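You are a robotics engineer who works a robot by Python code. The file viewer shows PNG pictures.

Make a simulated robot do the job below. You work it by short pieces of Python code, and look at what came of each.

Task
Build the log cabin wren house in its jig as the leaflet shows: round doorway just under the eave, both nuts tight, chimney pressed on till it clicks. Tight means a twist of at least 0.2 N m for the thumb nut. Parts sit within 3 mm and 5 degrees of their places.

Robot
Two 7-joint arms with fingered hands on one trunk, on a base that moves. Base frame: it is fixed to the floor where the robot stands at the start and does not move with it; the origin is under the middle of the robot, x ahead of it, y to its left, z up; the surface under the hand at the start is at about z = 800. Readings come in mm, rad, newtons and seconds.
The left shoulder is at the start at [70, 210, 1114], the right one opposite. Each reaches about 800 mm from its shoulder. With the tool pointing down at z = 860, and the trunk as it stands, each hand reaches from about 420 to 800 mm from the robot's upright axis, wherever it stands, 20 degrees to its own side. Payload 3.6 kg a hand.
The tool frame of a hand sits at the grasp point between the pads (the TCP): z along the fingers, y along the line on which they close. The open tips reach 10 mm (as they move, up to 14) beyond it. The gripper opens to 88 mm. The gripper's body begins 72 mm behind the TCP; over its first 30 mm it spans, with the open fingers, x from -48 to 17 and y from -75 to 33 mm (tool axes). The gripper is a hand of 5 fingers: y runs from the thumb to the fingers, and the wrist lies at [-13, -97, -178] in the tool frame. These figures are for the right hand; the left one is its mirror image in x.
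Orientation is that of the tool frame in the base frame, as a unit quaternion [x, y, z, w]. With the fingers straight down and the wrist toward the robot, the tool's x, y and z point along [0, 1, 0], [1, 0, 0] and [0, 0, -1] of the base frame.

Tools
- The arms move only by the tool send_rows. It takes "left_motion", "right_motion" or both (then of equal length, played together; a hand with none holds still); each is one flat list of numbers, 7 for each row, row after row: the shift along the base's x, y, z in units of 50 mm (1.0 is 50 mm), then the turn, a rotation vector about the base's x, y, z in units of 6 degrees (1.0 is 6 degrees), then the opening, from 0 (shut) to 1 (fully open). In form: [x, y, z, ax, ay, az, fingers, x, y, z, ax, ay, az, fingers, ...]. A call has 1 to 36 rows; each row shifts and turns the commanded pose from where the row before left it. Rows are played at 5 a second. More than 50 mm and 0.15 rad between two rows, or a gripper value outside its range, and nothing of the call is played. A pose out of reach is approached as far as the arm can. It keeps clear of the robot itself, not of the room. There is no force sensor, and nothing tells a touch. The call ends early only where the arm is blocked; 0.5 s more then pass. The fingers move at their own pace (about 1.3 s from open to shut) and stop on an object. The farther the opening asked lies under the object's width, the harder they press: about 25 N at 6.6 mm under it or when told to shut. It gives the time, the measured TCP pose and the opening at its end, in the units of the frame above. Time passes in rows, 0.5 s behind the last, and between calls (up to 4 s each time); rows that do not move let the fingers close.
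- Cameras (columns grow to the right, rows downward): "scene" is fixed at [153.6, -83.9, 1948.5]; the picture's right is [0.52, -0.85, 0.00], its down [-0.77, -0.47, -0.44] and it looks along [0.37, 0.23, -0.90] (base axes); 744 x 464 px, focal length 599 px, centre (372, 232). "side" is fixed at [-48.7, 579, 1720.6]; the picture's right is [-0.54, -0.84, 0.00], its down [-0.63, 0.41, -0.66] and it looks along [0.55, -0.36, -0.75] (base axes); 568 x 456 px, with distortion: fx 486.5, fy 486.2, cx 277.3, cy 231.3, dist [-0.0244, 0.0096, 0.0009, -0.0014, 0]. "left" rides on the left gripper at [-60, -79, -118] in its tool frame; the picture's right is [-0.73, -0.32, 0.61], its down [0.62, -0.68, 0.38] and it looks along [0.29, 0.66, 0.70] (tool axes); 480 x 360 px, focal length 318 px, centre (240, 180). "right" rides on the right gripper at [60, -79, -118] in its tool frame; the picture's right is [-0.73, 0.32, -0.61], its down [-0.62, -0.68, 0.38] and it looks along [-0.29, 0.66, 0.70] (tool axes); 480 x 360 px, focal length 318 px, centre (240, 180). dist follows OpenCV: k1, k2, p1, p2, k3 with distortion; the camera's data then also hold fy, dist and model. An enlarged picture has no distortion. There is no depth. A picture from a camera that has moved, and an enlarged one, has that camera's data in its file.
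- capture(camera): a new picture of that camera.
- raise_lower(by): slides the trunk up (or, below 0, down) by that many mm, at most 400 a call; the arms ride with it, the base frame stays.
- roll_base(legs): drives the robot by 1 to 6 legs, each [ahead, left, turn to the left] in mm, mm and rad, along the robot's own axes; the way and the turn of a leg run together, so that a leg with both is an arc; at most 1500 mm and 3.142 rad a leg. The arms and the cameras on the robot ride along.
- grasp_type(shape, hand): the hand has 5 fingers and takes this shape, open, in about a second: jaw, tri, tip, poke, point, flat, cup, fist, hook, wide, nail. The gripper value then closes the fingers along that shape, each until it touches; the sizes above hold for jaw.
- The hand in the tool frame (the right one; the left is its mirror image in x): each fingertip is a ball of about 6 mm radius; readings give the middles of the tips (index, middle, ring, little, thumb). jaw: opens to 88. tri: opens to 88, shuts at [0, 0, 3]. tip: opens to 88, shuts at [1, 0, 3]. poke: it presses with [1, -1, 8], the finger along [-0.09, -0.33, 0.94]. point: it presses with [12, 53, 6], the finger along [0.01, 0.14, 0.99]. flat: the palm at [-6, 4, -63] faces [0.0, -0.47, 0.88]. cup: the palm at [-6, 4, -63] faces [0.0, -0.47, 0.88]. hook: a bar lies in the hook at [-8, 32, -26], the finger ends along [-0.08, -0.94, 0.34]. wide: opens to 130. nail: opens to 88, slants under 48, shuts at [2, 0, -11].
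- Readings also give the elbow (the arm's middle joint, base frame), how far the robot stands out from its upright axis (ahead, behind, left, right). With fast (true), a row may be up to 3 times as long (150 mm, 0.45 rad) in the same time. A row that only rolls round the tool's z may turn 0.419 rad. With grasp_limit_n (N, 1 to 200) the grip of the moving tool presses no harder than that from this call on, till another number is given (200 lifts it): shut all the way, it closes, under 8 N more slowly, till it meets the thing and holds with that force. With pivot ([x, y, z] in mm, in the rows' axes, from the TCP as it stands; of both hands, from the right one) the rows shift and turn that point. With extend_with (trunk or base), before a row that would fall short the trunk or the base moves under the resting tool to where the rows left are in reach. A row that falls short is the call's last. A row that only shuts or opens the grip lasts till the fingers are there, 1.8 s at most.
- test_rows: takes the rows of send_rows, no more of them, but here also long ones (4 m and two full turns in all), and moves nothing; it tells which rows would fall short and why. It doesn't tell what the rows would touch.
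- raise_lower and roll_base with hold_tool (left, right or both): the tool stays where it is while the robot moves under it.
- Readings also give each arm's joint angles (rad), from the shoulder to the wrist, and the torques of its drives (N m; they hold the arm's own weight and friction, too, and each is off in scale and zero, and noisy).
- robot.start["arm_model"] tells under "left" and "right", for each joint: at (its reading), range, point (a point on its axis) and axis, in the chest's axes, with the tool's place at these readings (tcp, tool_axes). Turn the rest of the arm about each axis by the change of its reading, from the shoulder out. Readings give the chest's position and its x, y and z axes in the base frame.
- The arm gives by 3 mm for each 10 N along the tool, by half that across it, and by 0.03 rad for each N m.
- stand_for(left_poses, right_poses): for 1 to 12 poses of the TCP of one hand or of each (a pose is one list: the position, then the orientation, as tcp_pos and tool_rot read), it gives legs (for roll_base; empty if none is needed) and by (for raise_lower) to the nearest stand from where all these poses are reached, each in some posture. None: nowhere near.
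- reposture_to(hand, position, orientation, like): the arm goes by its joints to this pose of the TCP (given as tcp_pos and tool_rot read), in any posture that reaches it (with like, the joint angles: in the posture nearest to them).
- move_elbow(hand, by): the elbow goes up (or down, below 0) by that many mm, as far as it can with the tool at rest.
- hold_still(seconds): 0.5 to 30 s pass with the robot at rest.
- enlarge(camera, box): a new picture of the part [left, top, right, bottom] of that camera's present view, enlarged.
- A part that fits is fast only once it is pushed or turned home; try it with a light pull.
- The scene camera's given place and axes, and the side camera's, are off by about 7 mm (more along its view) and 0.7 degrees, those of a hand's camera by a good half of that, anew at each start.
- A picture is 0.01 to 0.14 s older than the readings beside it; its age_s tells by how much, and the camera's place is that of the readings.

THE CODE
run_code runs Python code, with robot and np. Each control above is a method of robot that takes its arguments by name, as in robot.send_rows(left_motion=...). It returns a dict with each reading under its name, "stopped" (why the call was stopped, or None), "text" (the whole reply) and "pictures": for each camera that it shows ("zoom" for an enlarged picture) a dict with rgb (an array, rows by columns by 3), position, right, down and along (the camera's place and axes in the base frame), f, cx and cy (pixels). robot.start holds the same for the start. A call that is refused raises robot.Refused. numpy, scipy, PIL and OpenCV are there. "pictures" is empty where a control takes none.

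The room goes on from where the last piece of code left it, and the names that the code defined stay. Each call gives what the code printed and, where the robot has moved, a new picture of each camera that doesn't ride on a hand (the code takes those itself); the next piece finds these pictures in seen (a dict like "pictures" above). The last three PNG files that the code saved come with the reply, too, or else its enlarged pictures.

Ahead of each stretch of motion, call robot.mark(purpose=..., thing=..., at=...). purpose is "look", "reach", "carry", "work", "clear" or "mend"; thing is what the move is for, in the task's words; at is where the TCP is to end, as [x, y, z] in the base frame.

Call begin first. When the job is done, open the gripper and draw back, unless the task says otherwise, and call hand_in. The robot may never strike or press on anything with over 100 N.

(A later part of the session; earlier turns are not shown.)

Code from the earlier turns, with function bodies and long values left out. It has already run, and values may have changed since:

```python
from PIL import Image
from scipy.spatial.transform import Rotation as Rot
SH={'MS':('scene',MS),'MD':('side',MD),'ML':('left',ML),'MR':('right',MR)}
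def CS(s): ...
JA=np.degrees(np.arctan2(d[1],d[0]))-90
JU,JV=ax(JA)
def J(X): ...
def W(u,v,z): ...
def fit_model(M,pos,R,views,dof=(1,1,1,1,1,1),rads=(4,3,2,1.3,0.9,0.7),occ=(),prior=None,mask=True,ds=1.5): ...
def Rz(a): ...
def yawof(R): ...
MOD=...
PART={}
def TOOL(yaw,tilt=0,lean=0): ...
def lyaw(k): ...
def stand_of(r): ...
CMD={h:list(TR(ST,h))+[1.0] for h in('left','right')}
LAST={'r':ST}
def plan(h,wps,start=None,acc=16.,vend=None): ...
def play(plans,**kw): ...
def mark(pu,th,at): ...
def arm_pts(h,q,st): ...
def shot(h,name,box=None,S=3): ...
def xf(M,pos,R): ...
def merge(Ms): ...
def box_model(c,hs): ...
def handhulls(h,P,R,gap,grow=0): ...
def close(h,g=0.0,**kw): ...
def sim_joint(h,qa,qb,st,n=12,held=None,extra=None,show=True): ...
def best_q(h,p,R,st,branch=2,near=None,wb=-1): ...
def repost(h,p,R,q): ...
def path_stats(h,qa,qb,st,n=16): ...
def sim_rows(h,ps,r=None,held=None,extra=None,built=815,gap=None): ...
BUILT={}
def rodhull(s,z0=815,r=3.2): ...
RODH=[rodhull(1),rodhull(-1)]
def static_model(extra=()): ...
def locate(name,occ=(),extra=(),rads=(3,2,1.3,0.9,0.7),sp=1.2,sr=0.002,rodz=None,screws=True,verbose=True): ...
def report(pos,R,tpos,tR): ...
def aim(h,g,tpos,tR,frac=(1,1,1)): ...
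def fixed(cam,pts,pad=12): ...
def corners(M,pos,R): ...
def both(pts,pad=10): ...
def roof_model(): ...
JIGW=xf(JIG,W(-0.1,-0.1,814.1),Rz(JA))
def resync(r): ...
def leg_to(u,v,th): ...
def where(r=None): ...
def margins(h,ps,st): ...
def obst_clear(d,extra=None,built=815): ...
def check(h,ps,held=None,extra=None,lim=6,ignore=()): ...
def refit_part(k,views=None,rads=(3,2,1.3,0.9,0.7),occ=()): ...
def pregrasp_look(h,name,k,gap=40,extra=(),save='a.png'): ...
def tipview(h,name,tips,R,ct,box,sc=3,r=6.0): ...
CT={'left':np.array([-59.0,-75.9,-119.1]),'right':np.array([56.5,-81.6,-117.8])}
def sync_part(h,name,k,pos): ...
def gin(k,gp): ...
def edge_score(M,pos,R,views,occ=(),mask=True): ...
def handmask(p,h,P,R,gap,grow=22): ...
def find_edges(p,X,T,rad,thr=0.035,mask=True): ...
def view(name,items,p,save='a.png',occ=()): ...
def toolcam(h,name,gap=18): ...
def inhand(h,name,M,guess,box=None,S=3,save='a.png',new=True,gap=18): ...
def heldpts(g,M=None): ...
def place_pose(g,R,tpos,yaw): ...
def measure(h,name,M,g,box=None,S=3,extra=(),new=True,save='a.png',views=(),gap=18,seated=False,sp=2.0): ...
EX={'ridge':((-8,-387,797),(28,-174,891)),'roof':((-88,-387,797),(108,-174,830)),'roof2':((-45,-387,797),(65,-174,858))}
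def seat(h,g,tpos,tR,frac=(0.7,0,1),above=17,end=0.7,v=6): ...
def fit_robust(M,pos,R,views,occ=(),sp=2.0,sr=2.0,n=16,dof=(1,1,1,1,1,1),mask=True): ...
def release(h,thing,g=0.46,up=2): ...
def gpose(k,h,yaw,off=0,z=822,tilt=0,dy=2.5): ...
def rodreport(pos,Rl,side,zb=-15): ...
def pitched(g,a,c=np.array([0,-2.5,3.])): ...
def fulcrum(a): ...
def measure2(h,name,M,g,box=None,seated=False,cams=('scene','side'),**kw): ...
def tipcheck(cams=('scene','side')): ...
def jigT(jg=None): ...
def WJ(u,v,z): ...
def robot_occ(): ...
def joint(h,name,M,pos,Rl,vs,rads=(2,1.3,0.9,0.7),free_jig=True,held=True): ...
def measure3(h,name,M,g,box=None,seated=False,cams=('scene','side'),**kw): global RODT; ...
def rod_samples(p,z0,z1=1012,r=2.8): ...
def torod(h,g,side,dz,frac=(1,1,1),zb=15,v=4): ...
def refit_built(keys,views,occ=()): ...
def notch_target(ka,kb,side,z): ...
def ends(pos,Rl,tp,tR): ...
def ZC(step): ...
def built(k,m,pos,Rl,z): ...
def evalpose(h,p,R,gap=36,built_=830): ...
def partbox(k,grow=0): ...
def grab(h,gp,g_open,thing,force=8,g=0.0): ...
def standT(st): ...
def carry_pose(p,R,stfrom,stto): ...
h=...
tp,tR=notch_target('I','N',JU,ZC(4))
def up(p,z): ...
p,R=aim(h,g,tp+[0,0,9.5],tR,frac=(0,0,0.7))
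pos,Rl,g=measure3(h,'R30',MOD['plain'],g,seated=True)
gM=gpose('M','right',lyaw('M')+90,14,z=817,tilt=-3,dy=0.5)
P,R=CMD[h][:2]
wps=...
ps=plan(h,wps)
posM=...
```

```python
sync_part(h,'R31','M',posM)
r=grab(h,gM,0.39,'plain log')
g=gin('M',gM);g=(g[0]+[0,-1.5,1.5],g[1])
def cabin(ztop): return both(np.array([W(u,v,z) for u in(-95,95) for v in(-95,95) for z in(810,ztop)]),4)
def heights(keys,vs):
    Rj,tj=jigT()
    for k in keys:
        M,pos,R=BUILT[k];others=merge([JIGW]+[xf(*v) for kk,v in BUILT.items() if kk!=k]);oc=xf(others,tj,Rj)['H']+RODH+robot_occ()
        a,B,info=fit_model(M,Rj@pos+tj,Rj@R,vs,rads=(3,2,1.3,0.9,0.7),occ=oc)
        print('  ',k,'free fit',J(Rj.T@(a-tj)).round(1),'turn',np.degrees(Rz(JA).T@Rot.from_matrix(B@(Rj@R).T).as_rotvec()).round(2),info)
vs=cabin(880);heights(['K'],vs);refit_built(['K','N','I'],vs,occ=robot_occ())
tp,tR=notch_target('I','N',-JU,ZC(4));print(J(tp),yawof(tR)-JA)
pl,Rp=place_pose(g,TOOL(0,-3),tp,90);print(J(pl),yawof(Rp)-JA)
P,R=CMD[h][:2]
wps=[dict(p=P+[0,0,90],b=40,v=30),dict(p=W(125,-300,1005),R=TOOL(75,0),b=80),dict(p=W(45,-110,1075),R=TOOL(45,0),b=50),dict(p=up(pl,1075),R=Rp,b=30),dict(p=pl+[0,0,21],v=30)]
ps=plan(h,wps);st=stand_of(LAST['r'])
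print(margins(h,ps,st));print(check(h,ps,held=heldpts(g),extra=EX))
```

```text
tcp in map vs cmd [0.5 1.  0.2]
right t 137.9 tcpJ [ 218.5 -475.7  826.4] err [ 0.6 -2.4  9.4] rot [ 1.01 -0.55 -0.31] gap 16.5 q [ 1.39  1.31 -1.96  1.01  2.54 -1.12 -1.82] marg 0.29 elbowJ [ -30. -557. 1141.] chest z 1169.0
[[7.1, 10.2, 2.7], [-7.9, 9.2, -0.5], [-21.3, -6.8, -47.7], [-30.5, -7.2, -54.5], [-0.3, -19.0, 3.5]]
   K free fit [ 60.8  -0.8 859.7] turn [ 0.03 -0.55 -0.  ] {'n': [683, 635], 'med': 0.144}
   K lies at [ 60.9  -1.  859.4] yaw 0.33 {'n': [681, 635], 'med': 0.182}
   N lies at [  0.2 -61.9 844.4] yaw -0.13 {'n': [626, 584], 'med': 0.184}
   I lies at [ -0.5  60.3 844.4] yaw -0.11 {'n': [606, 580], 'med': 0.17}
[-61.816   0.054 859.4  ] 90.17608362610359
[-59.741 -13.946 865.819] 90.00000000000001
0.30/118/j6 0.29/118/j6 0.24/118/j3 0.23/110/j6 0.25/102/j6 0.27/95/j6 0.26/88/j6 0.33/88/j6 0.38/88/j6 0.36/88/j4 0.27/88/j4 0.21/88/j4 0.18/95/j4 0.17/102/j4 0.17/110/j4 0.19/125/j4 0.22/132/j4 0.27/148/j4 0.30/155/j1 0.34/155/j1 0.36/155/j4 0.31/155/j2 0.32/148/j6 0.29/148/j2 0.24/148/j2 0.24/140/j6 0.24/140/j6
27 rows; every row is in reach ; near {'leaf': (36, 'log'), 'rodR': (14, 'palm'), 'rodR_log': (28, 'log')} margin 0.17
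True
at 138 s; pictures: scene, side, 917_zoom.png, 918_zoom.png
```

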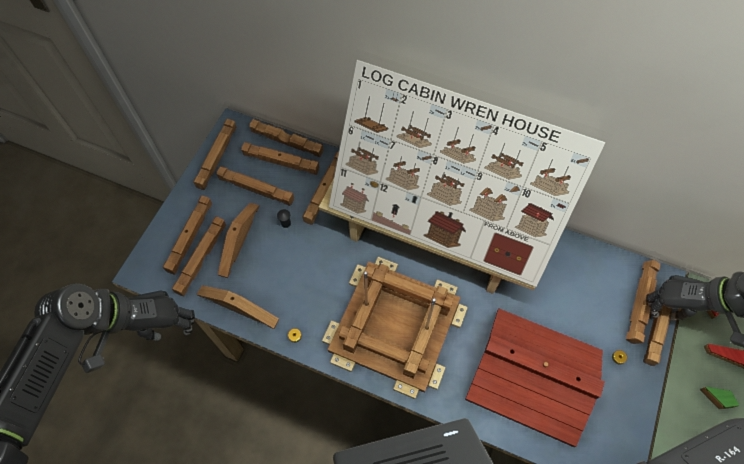

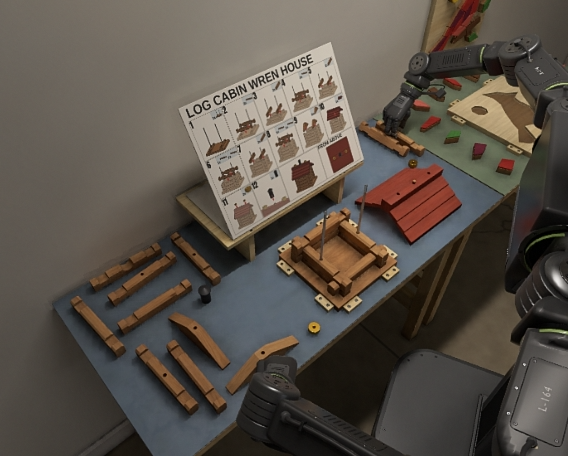

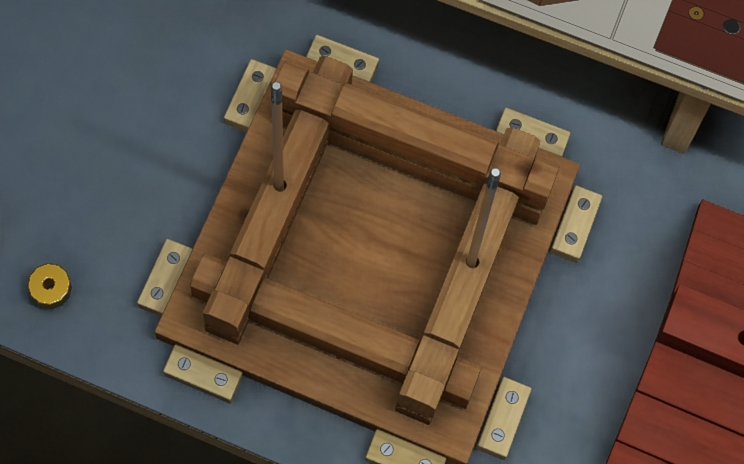

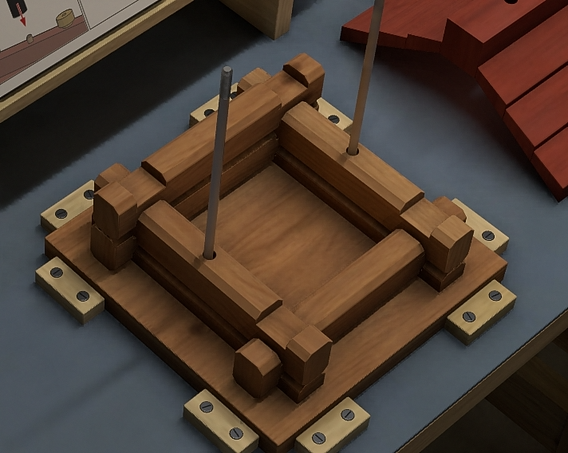

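```python
pts=np.array([W(u,v,z) for u in(100,335) for v in(-510,-390) for z in(798,850)])
v1,v2=both(pts,4)
shot('right','R32',[0,40,400,360])
Image.fromarray(SH['R32'][1]['rgb']).save('a.png')
Image.fromarray(v1['rgb']).save('b.png');Image.fromarray(v2['rgb']).save('c.png')
print(LAST['r']['right_joint torques'] if 'right_joint torques' in LAST['r'] else [k for k in LAST['r']])
```

```text
[0.32, -3.01, -0.25, 2.04, -0.77, 0.66, -0.13]
at 138 s; pictures: a.png, b.png, c.png
```

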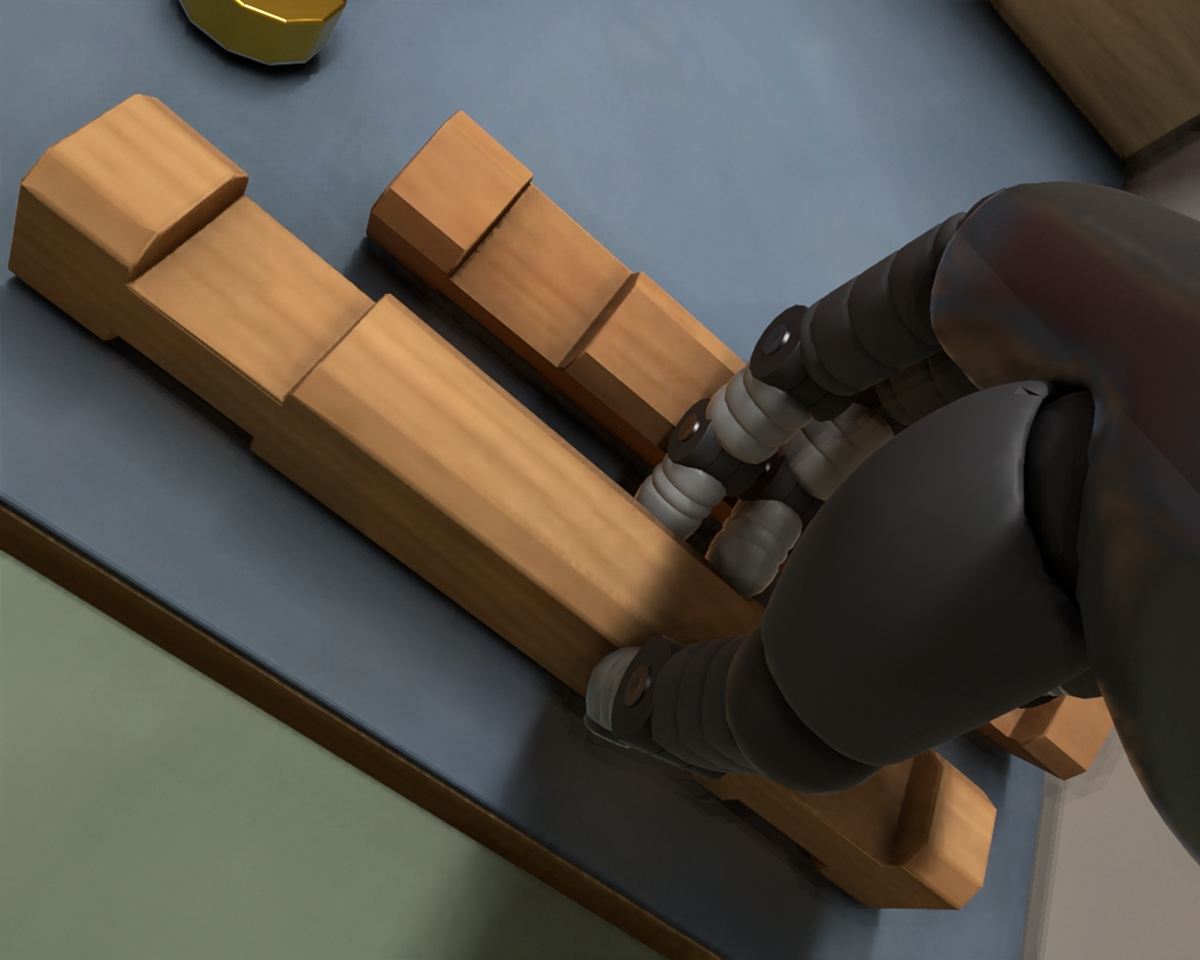

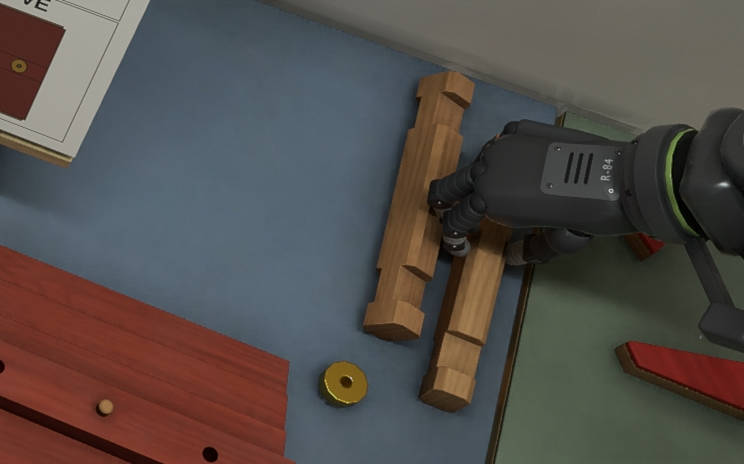

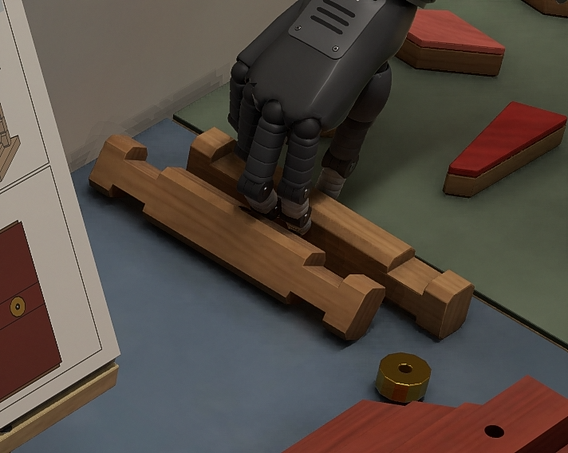

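```python
a=PART['L'];best=[]
ro=robot_occ()+xf(MOD['plain'],PART['M']['pos'],PART['M']['R'])['H']
for roll in (15,22,30,38,45):
  for dv in (-9,-5,-1):
    R0_=Rot.from_rotvec(JU*np.radians(roll)).as_matrix()@a['R']
    p_,R_,info=fit_model(MOD['hole'],a['pos']+dv*JV+[0,0,1],R0_,[v1,v2],rads=(5,4,3,2,1.3,0.9,0.7),occ=ro)
    best.append((sum(info['n'])/(info['med']+.1),p_,R_,info))
best.sort(key=lambda x:-x[0])
for b in best[:4]: print(round(b[0]),J(b[1]).round(1),np.degrees(Rz(JA).T@Rot.from_matrix(b[2]@a['R'].T).as_rotvec()).round(1),b[3])
_,pL,RL,_=best[0]
pm,Rm,info=fit_model(MOD['plain'],PART['M']['pos'],PART['M']['R'],[v1,v2],rads=(5,4,3,2,1.3,0.9,0.7),occ=robot_occ()+xf(MOD['hole'],pL,RL)['H'])
print('M',J(pm).round(1),np.degrees(Rz(JA).T@Rot.from_matrix(Rm@PART['M']['R'].T).as_rotvec()).round(1),info)
view('',[(MOD['hole'],pL,RL),(MOD['plain'],pm,Rm)],v2,'a.png',robot_occ());view('',[(MOD['hole'],pL,RL),(MOD['plain'],pm,Rm)],v1,'b.png',robot_occ())
print(np.unique(np.vstack(MOD['plain']['V'])[:,1:].round(1),axis=0))
```

```text
6300 [ 232.3 -437.3  813.5] [27.9  0.2  0. ] {'n': [696, 709], 'med': 0.123}
6277 [ 232.3 -437.3  813.5] [27.9  0.1  0. ] {'n': [696, 710], 'med': 0.124}
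6249 [ 232.3 -437.3  813.5] [27.9  0.2  0. ] {'n': [696, 710], 'med': 0.125}
6249 [ 232.3 -437.3  813.5] [27.9  0.2  0. ] {'n': [696, 710], 'med': 0.125}
M [ 203.7 -478.3  812. ] [-0.2  0.  -1.6] {'n': [398, 395], 'med': 0.105}
[[-11.  -11. ]
 [-11.   -7.2]
 [-11.    7.2]
 [-11.   11. ]
 [ -7.  -15. ]
 [ -7.   15. ]
 [  7.  -15. ]
 [  7.   15. ]
 [ 11.  -11. ]
 [ 11.   -7.2]
 [ 11.    7.2]
 [ 11.   11. ]]
at 138 s; pictures: a.png, b.png
```

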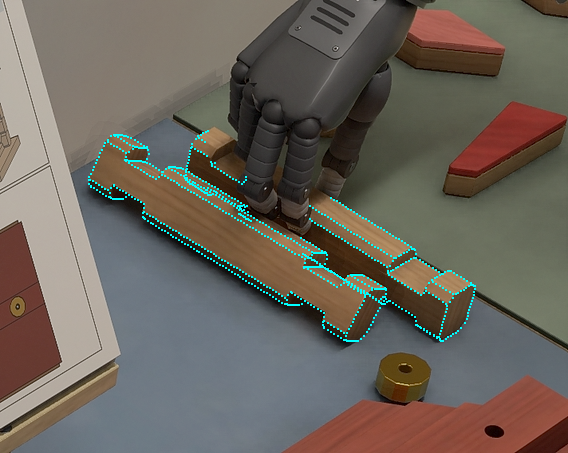

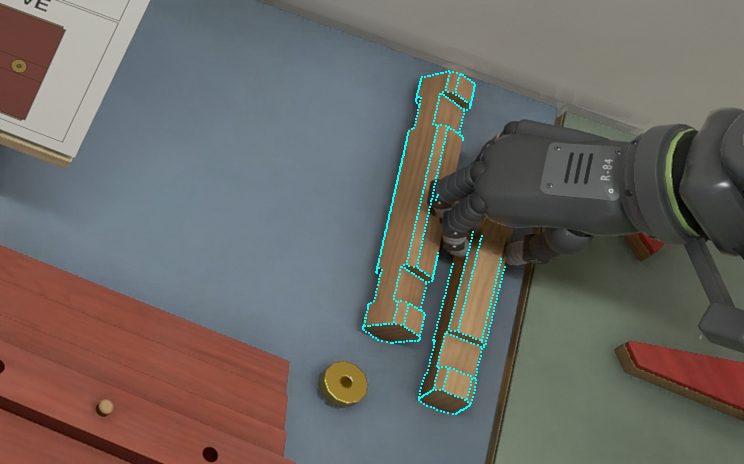

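```python
P,R=CMD[h][:2]
p=P+3*JV+[0,0,4]
mark('mend','drilled side log',p)
r=play({h:[(P+1.5*JV+[0,0,2],R,0.30),(p,R,0.39),(p,R,0.39)]})
def fitfree(k,guesses,vs,occ):
    a=PART[k];best=[]
    for p0,R0_ in guesses:
        p_,R_,info=fit_model(MOD[a['m']],p0,R0_,vs,rads=(5,4,3,2,1.3,0.9,0.7),occ=occ);best.append((sum(info['n'])/(info['med']+.1),p_,R_,info))
    b=max(best,key=lambda x:x[0]);print(k,J(b[1]).round(1),np.degrees(Rz(JA).T@Rot.from_matrix(b[2]@a['R'].T).as_rotvec()).round(1),b[3]);return b[1],b[2]
v1,v2=both(pts,4);a=PART['L']
GL=[(a['pos']-roll*0.27*JV+[0,0,1],Rot.from_rotvec(JU*np.radians(roll)).as_matrix()@a['R']) for roll in (0,10,20,30,45)]
pL,RL=fitfree('L',GL,[v1,v2],robot_occ()+xf(MOD['plain'],pm,Rm)['H'])
pm,Rm=fitfree('M',[(pm,Rm),(pm+3*JV,Rm)],[v1,v2],robot_occ()+xf(MOD['hole'],pL,RL)['H'])
view('',[(MOD['hole'],pL,RL),(MOD['plain'],pm,Rm)],v2,'a.png',robot_occ());view('',[(MOD['hole'],pL,RL),(MOD['plain'],pm,Rm)],v1,'b.png',robot_occ())
print(r['right_joint torques'],r['right_fingertips'])
```

```text
right t 139.1 tcpJ [ 216.9 -471.5  822.3] err [-1.  -1.2  1.3] rot [ 0.13  0.09 -0.1 ] gap 33.1 q [ 1.39  1.31 -1.96  1.03  2.52 -1.1  -1.79] marg 0.31 elbowJ [ -31. -557. 1138.] chest z 1168.4
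L [ 231.6 -428.8  813.8] [-2.3 -1.3 -0.6] {'n': [400, 573], 'med': 0.448}
M [ 203.8 -475.5  812.1] [-0.3  0.   0.1] {'n': [405, 447], 'med': 0.134}
[5.37, 1.88, 6.14, -2.25, 0.32, -0.22, -0.09] [[7.1, 23.1, 3.0], [-8.4, 24.6, 2.9], [-21.2, -6.2, -46.8], [-30.8, -6.4, -53.1], [0.0, -25.3, 3.6]]
at 139 s; pictures: scene, side, a.png, b.png
```

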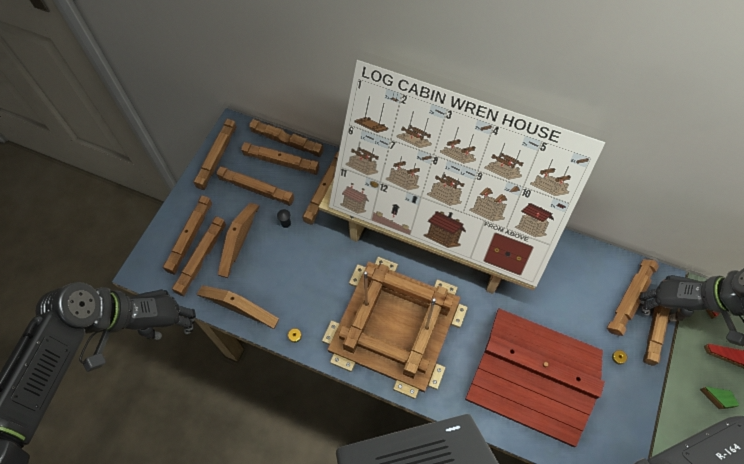

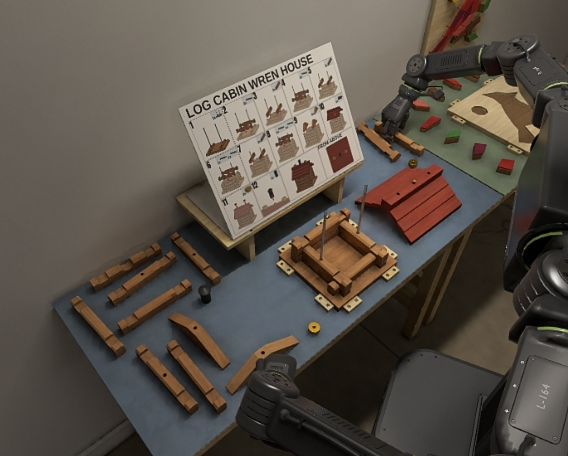

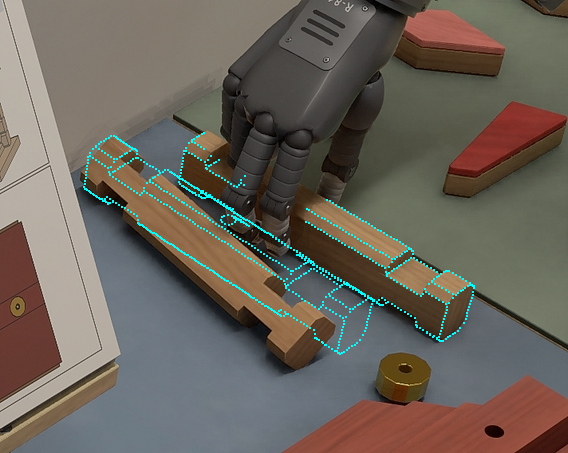

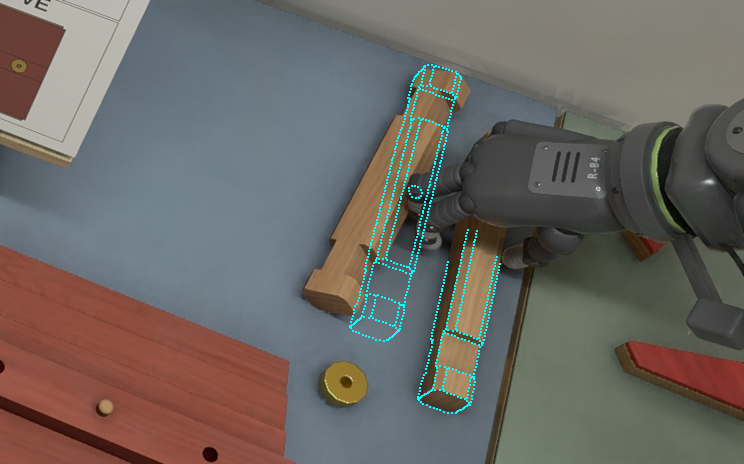

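```python
GL=[(W(232,-429+dv,813.5),Rz(yw)@Rot.from_rotvec(JU*np.radians(roll)).as_matrix()@a['R']) for roll in (30,45,55) for dv in(5,10) for yw in(-10,-14)]
pL,RL=fitfree('L',GL,[v1,v2],robot_occ()+xf(MOD['plain'],pm,Rm)['H'])
print('roll',np.degrees(np.arcsin(RL[2,1])),'yaw',yawof(RL)-JA)
shot('right','R33',[0,40,400,360])
view('',[(MOD['hole'],pL,RL),(MOD['plain'],pm,Rm)],v2,'b.png',robot_occ());view('',[(MOD['hole'],pL,RL),(MOD['plain'],pm,Rm)],v1,'c.png',robot_occ())
Image.fromarray(SH['R33'][1]['rgb']).save('a.png')
```

```text
L [ 234.9 -417.4  812.1] [ 45.2  -4.5 -11.3] {'n': [706, 764], 'med': 0.156}
roll 45.29758361381866 yaw -11.608320116242169
at 139 s; pictures: b.png, c.png, a.png
```

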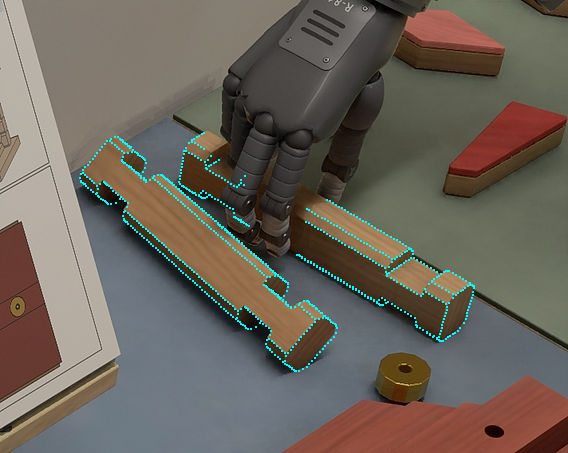

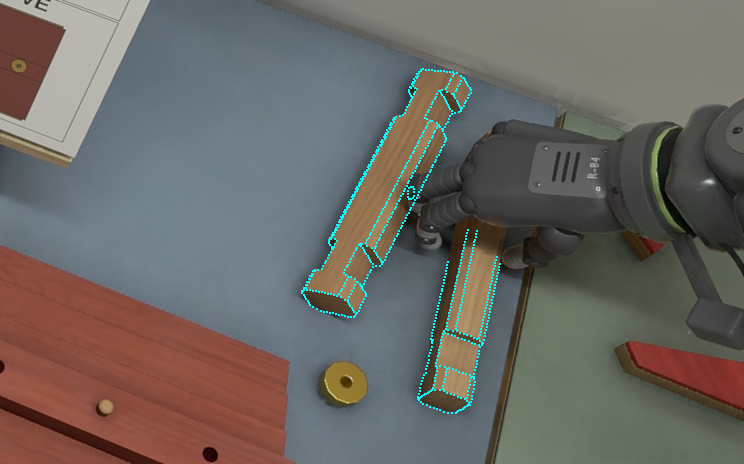

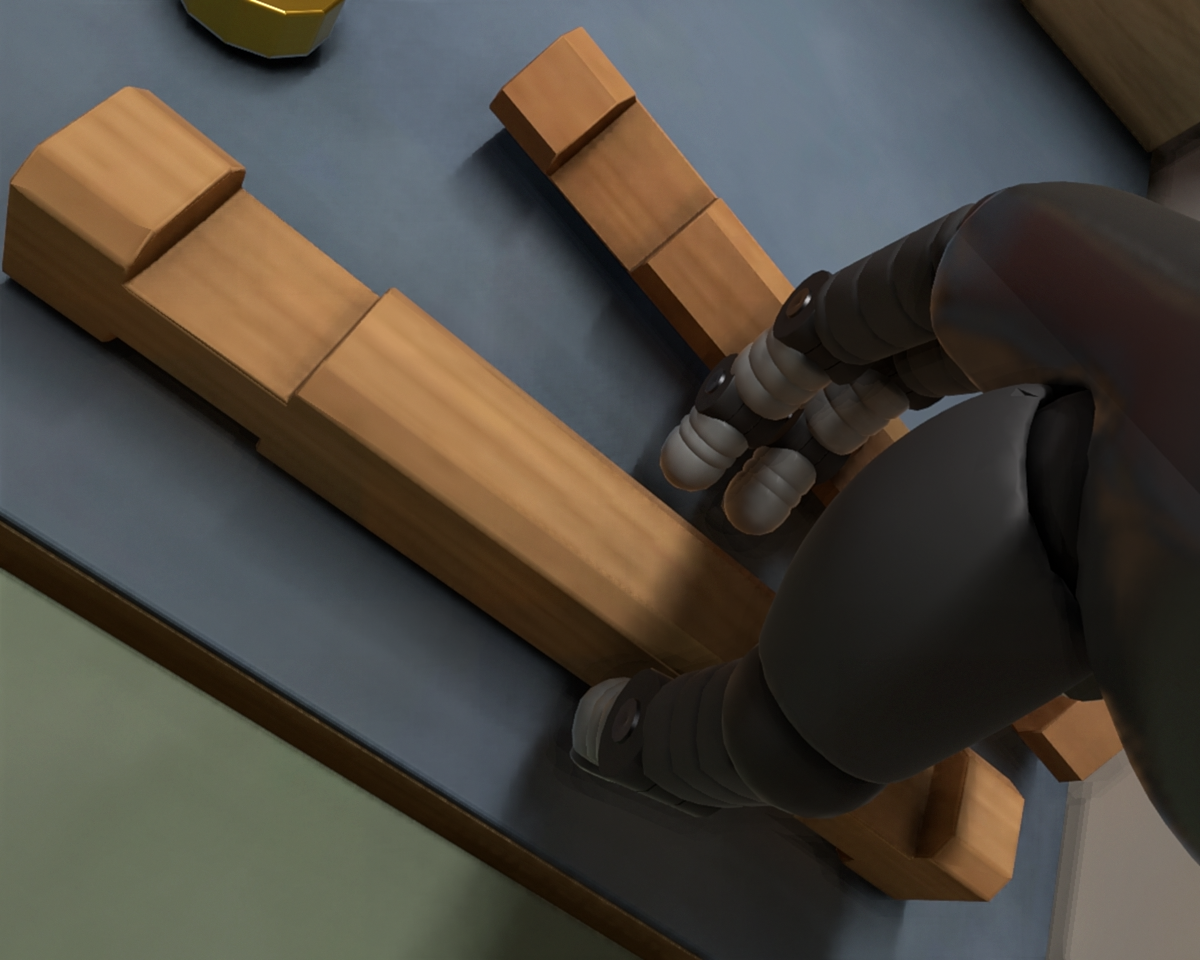

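```python
P,R=CMD[h][:2];p=CS('R33');hh=handhulls(h,P,R,33,1.0)
pm2,Rm2,info=fit_model(MOD['plain'],pm,Rm,[p],dof=(1,1,1,0,0,1),rads=(5,4,3,2,1.3,0.9,0.7),occ=hh);print((Rz(JA).T@(pm2-pm)).round(1),info)
pL2,RL2,info=fit_model(MOD['hole'],pL,RL,[p],dof=(1,1,1,0,0,1),rads=(5,4,3,2,1.3,0.9,0.7),occ=hh+xf(MOD['plain'],pm2,Rm2)['H']);print((Rz(JA).T@(pL2-pL)).round(1),info)
Pm=p['position']-R@CT[h]-(pm2-pm);print('tcp map',J(Pm).round(1),'cmd',J(P).round(1))
for t in LAST['r']['right_fingertips']:
    X=Pm+R@np.array(t);loc=Rz(yawof(RL)).T@(X-pL);print(J(X).round(1),'along/across/height of L',loc[:2].round(1),round(X[2]-(pL[2]-15.56),1))
```

```text
[-1.5 -3.9  0.4] {'n': [486], 'med': 0.114}
[-1.9 -4.   1.3] {'n': [221], 'med': 0.042}
tcp map [ 217.3 -469.9  820.5] cmd [ 217.8 -470.3  821. ]
[ 210.2 -447.   816.3] along/across/height of L [-18.2 -34. ] 19.8
[ 225.7 -445.5  816.3] along/across/height of L [ -3.3 -29.4] 19.8
[ 238.5 -473.7  867.6] along/across/height of L [ 14.9 -54.4] 71.0
[ 248.1 -473.6  873.9] along/across/height of L [ 24.2 -52.4] 77.3
[ 217.3 -495.4  818.2] along/across/height of L [ -1.5 -79.9] 21.7
at 139 s; pictures: none, as the robot has not moved
```

```python
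CMD[h][0]=Pm;P=Pm
gs=[0.46,0.53]+list(np.linspace(0.53,0.91,10)[1:]);zs=[-1,-0.5]+list(np.linspace(-0.5,9.5,10)[1:])
ps=[(P+[0,0,z],R,float(g_)) for g_,z in zip(gs,zs)]
mark('mend','drilled side log',ps[-1][0])
r=play({h:ps})
v1,v2=both(np.array([W(u,v,z) for u in(100,335) for v in(-510,-360) for z in(798,850)]),4)
GL=[(W(235,-417.4+dv,812.5),Rz(yw)@Rot.from_rotvec(JU*np.radians(roll)).as_matrix()@a['R']) for roll,dv in ((0,13),(0,17),(20,9),(45,12),(45,6)) for yw in(-8,-12,-16)]
pL,RL=fitfree('L',GL,[v1,v2],robot_occ()+xf(MOD['plain'],pm,Rm)['H'])
print('roll',np.degrees(np.arcsin(RL[2,1])),'yaw',yawof(RL)-JA)
view('',[(MOD['hole'],pL,RL),(MOD['plain'],pm,Rm)],v2,'b.png',robot_occ());view('',[(MOD['hole'],pL,RL),(MOD['plain'],pm,Rm)],v1,'c.png',robot_occ())
```

```text
right t 142.0 tcpJ [ 217.6 -472.7  832.5] err [ 0.3 -2.8  2.5] rot [ 0.13  0.09 -0.1 ] gap 80.2 q [ 1.42  1.33 -1.95  1.05  2.49 -1.12 -1.77] marg 0.29 elbowJ [ -38. -563. 1143.] chest z 1168.4
L [ 235.5 -409.6  812.5] [ 45.1  -5.4 -13.6] {'n': [693, 747], 'med': 0.166}
roll 45.2729374849275 yaw -14.028682828128579
at 142 s; pictures: scene, side, b.png, c.png
```

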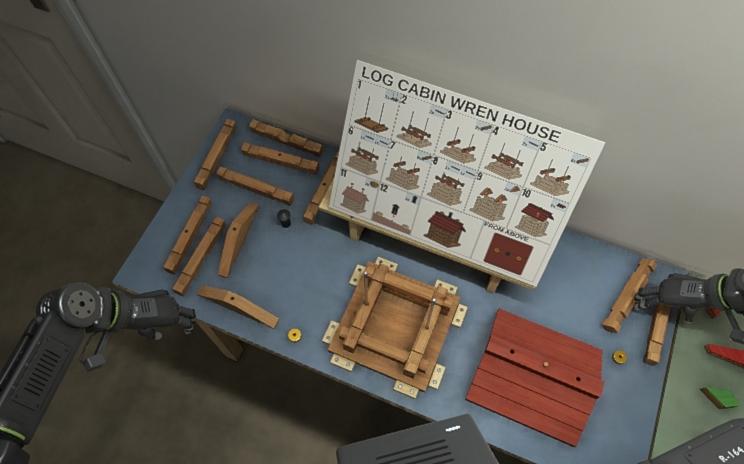

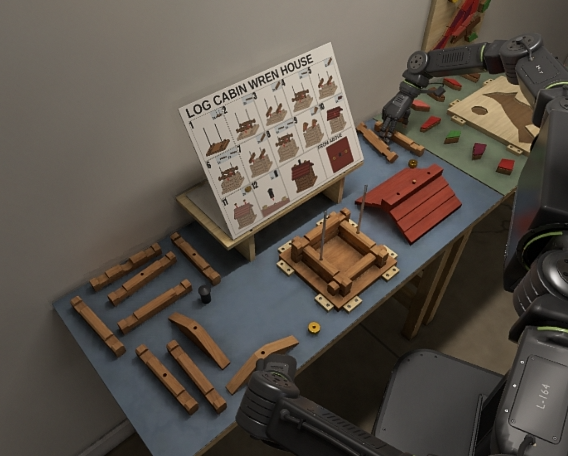

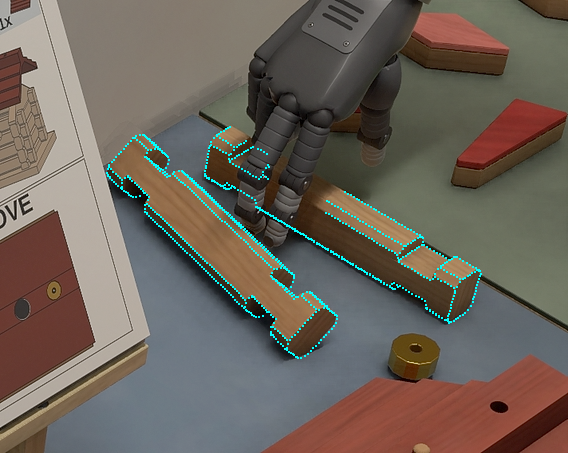

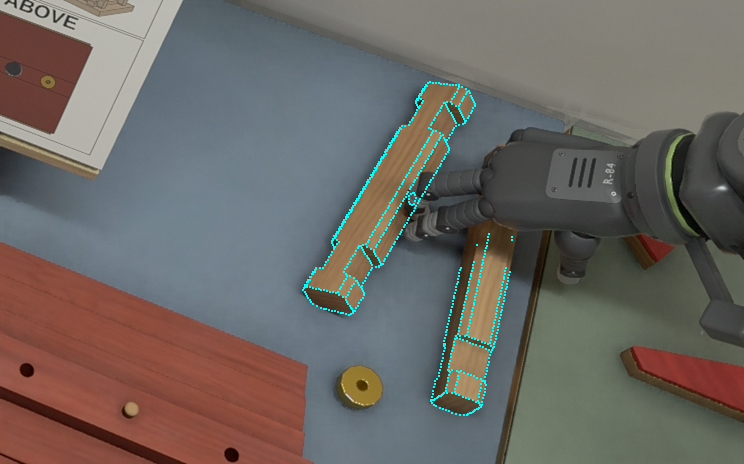

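```python
PART['L']['pos'],PART['L']['R']=pL,RL
pm,Rm=fitfree('M',[(pm,Rm)],[v1,v2],robot_occ()+xf(MOD['hole'],pL,RL)['H'])
PART['M']['pos']=np.array([pm[0],pm[1],PART['M']['pos'][2]]);PART['M']['R']=Rz(yawof(Rm))
gM=gpose('M','right',lyaw('M')+90,14,z=816,tilt=-3,dy=2.0)
P,R=CMD[h][:2];print(J(P).round(1),J(gM[0]).round(1))
mid=np.array([gM[0][0],gM[0][1],P[2]])
ps=[((P+mid)/2,R,0.76),(mid,gM[1],0.61),(mid-[0,0,2],gM[1],0.48),(mid-[0,0,7],gM[1],0.41),(gM[0]+[0,0,2],gM[1],0.41),(gM[0],gM[1],0.41),(gM[0],gM[1],0.0)]
mark('reach','plain log',gM[0])
r=play({h:ps},grasp_limit_n=8);print(r['right_fingertips'],r['right_joint torques'])
g=gin('M',gM);g=(g[0]+[0,-0.5,1.5],g[1])
g=inhand(h,'R34',MOD['plain'],g,box=[0,40,370,360])
for j in robot.start['arm_model']['right']['joints'] if 'joints' in robot.start['arm_model']['right'] else [robot.start['arm_model']['right']]: print(j)
```

```text
M [ 203.8 -475.4  812.2] [-0.4 -0.1  0.1] {'n': [399, 546], 'med': 0.169}
[ 217.3 -469.9  830. ] [ 217.8 -473.4  816. ]
right t 145.0 tcpJ [ 218.1 -478.8  818. ] err [ 0.4 -5.4  2. ] rot [ 0.13  0.09 -0.3 ] gap 18.7 q [ 1.36  1.3  -1.94  1.    2.53 -1.12 -1.82] marg 0.30 elbowJ [ -33. -557. 1139.] chest z 1168.4
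[[6.9, 13.8, 3.2], [-6.3, 12.2, 3.1], [-20.6, -5.3, -49.0], [-30.5, -6.7, -53.8], [-0.2, -17.1, 2.1]] [5.31, 2.65, 6.44, -2.23, 0.33, -0.29, -0.12]
in tool [14.4 -2.5  4.3] turn vs guess (tool axes) [-0.1  0.3  1. ] {'n': [480], 'med': 0.134, 'scores': [360, 360, 360, 360]}
{'at': [1.81968, 0.70145, -1.57045, 1.85162, -1.93714, 1.41197, -1.96227], 'range': [[-1.15192, 2.96706], [-0.40143, 2.56563], [-2.56563, 2.56563], [0.03491, 2.51327], [-2.86234, 2.86234], [-1.41372, 1.41372], [-3.00197, 3.00197]], 'point': [[67.5, -143.3, 0.2], [67.5, -211.2, 0.1], [135.6, -270.6, 17.5], [312.7, -387.0, 62.9], [375.3, -313.9, 79.1], [453.6, -133.1, 99.4], [486.9, -133.1, 55.6]], 'axis': [[0.0, -1.0, -0.0008], [0.2486, 0.0008, -0.9686], [0.7399, -0.6455, 0.1893], [-0.2488, -0.0011, 0.9686], [0.3955, 0.9127, 0.1026], [-0.7363, 0.3819, -0.5585], [0.6046, 0.0008, -0.7965]], 'slides': [False, False, False, False, False, False, False], 'tcp': [551.1, -120.4, -78.1], 'tool_axes': [[-0.0001, 1.0, 0.0009], [1.0, 0.0001, 0.0035], [0.0035, 0.0009, -1.0]]}
at 145 s; pictures: scene, side, a.png
```

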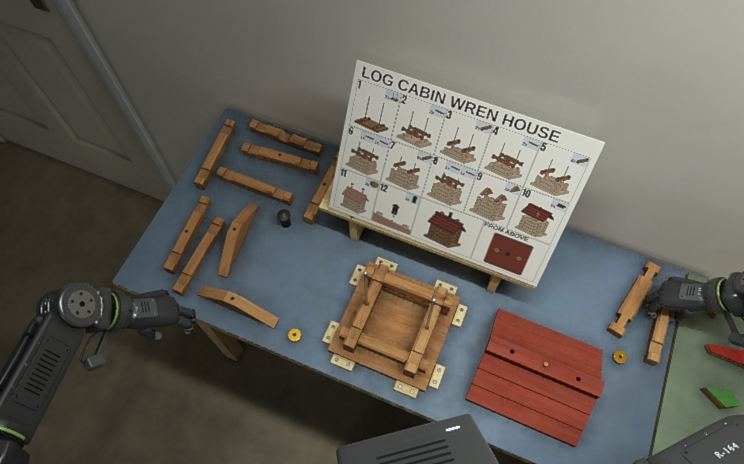

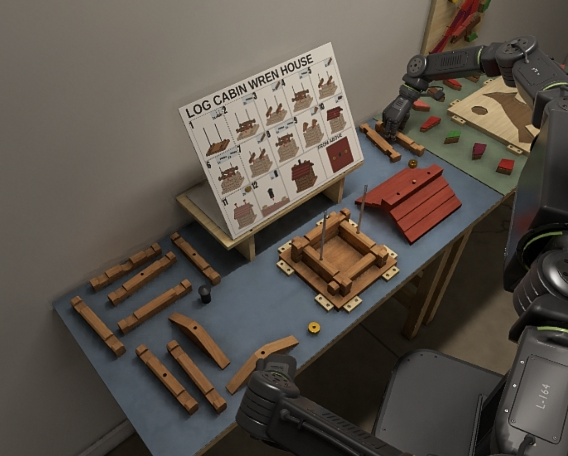

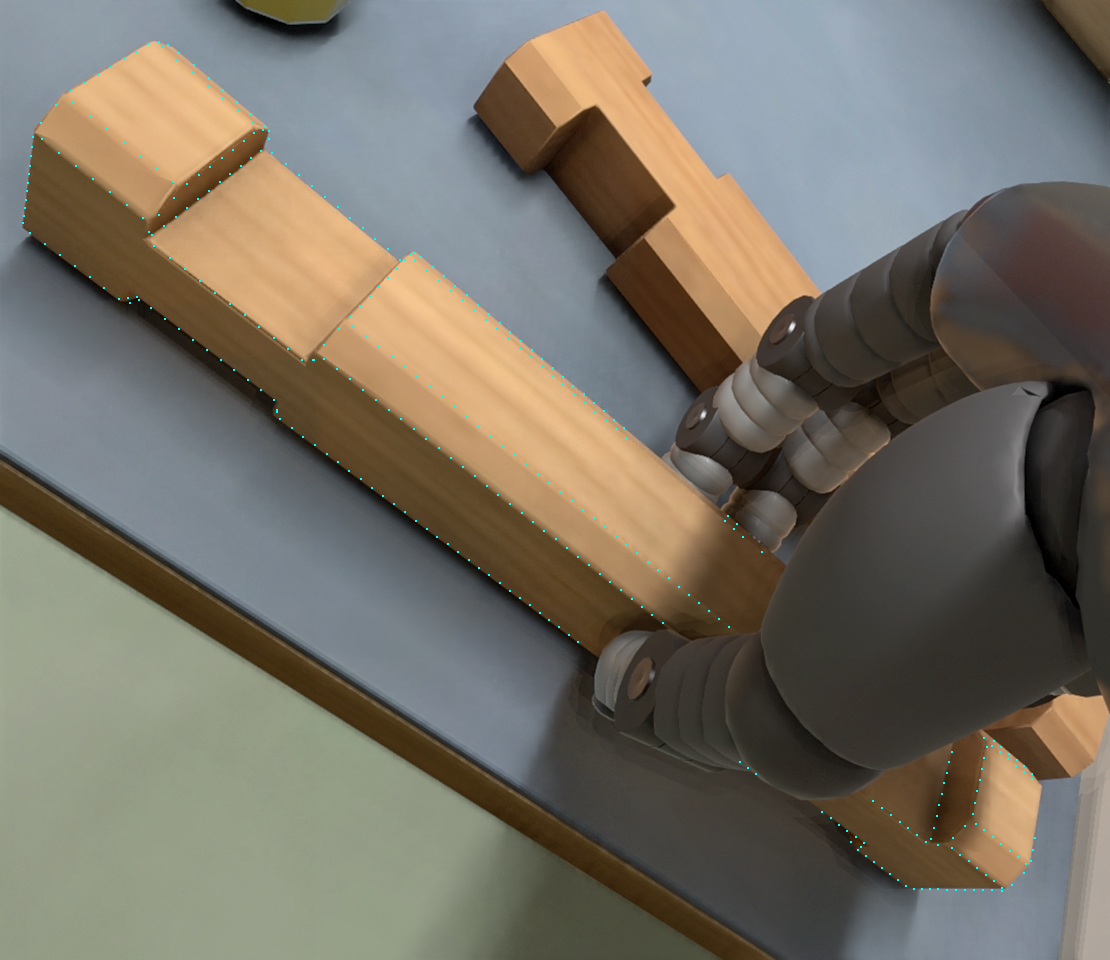

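```python
pl,Rp=place_pose(g,TOOL(0,-3),tp,90);print(J(pl),yawof(Rp)-JA)
P,R=CMD[h][:2]
wps=[dict(p=P+[0,0,90],b=40,v=30),dict(p=W(122,-300,1008),R=TOOL(75,0),b=80),dict(p=W(42,-110,1078),R=TOOL(45,0),b=50),dict(p=up(pl,1078),R=Rp,b=25),dict(p=pl+[0,0,23],v=30)]
ps=plan(h,wps,acc=14)
if check(h,ps,held=heldpts(g),extra=EX,lim=12):
    mark('carry','plain log',pl);r=play({h:ps})
    pos,Rl,g=measure3(h,'R35',MOD['plain'],g,seated=True)
    ends(pos,Rl,tp,tR)
```

```text
[-58.897 -14.284 863.567] 90.96706947653172
27 rows; every row is in reach ; near {'rodR': (13, 'palm'), 'rodR_log': (34, 'log')} margin 0.16
right t 151.7 tcpJ [-58.2 -17.  889. ] err [ 0.7 -2.7  2.4] rot [ 0.16 -0.16  0.15] gap 16.0 q [ 1.98 -0.04 -2.22  2.16  1.22 -1.3   2.66] marg 0.11 elbowJ [  -1. -188. 1277.] chest z 1167.7
locate R35 shiftJ [ 0.4  0.3 -0.1] rot cam [ 0.21  0.05 -0.04] n [1296, 15] screws 0 med 0.11
in tool [14.3 -2.6  5.6] turn [ 1.6 -3.   0.8] {'n': [502], 'med': 0.125, 'scores': [388, 387, 386, 385]} | tcp in map vs cmd [ 0.5 -1.6 -0.9]
  joint: plate [-0.54  0.61 -0.14] cam rot [0.1  0.16 0.04] 0log:368/0.12 0jig:633/0.08 0rod:16/0.07 1log:207/0.16 1jig:133/0.09 2log:322/0.17 2jig:385/0.09 2rod:55/0.09
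  joint moves log by [-0.6  0.9  0.2]
   notch ends | J[-62.  61.]: along -1.0 across -0.8 up 18.0 | J[-62. -61.]: along -0.8 across 0.9 up 24.4 | roll 1.2
at 152 s; pictures: scene, side, a.png, b.png
```

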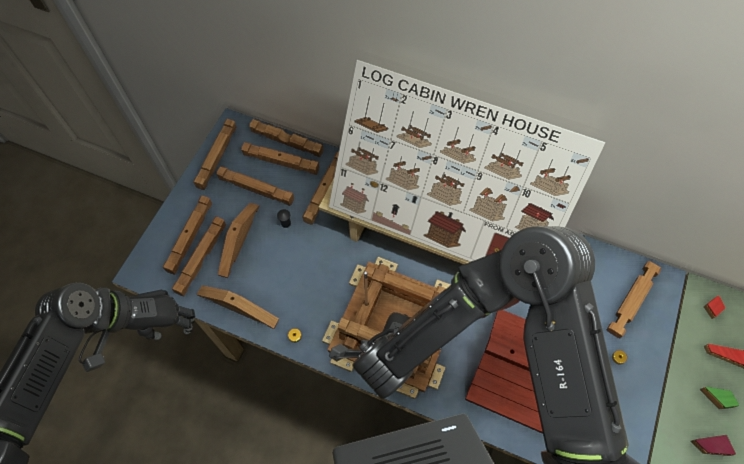

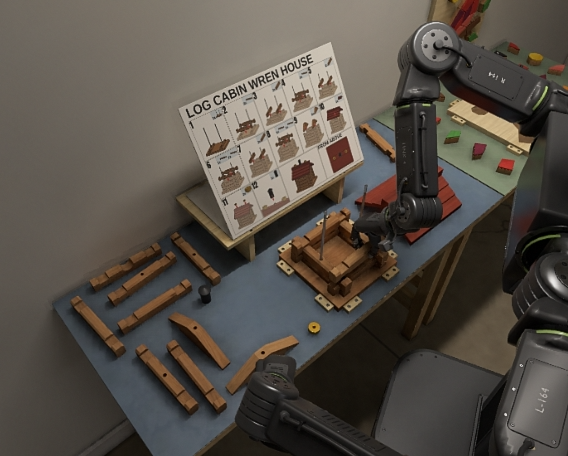

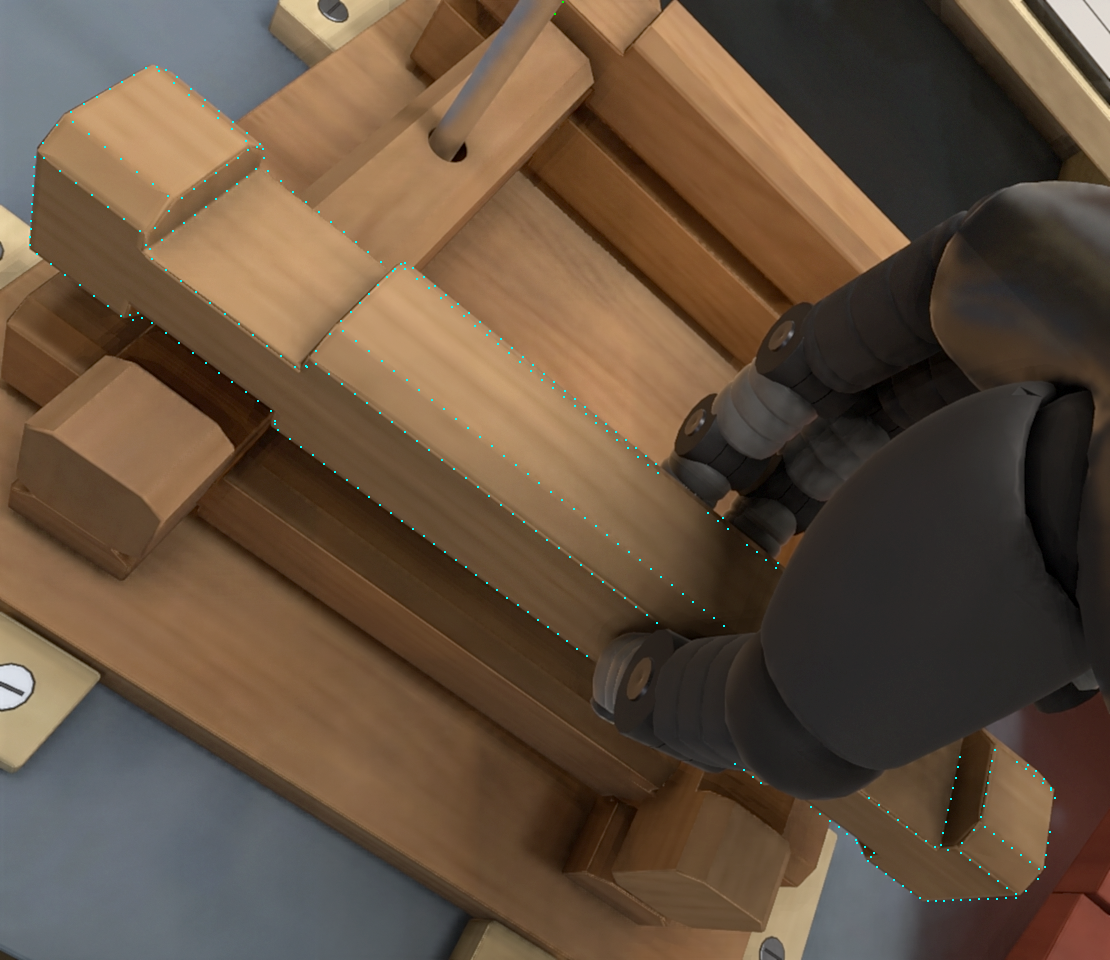

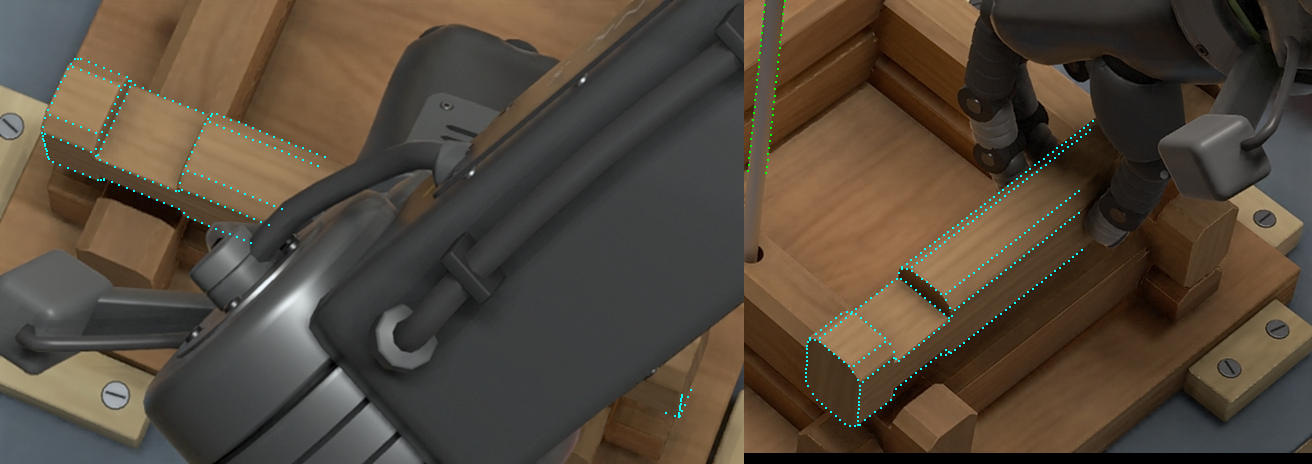

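```python
p,R=aim(h,g,tp+[0,0,11.0],tR,frac=(0.6,0.3,0.9))
print((Rz(JA).T@(p-CMD[h][0])).round(1))
ps=plan(h,[dict(p=p+[0,0,4],R=R,v=4),dict(p=p,v=4)],acc=5)
if check(h,ps,lim=6):
    r=play({h:ps})
    pos,Rl,g=measure3(h,'R36',MOD['plain'],g,seated=True)
    ends(pos,Rl,tp,tR)
```

```text
[  0.1   0.4 -10.6]
5 rows; every row is in reach ; near {'rodR': (13, 'palm')} margin 0.17
right t 153.0 tcpJ [-59.  -17.5 877.6] err [-0.1 -3.2  2.4] rot [-0.16  0.09 -0.06] gap 16.0 q [ 1.96 -0.04 -2.25  2.17  1.15 -1.3   2.7 ] marg 0.12 elbowJ [   1. -186. 1263.] chest z 1167.7
locate R36 shiftJ [1.7 0.  0. ] rot cam [ 0.15  0.05 -0.12] n [1205, 10] screws 0 med 0.12
in tool [13.5 -3.2  5.6] turn [ 0.3  0.2 -0.9] {'n': [488], 'med': 0.123, 'scores': [381, 381, 380, 380]} | tcp in map vs cmd [ 1.5 -1.8  0.7]
  joint: plate [-0.5   0.56 -0.15] cam rot [ 0.02  0.14 -0.04] 0log:360/0.13 0jig:612/0.08 0rod:10/0.08 1log:211/0.16 1jig:130/0.11 2log:323/0.14 2jig:382/0.09 2rod:55/0.12
  joint moves log by [-0.6  0.9  0.1]
   notch ends | J[-62.  61.]: along -1.7 across 0.7 up 10.3 | J[-62. -61.]: along -1.7 across -1.1 up 13.0 | roll 1.0
at 153 s; pictures: scene, side, a.png, b.png
```

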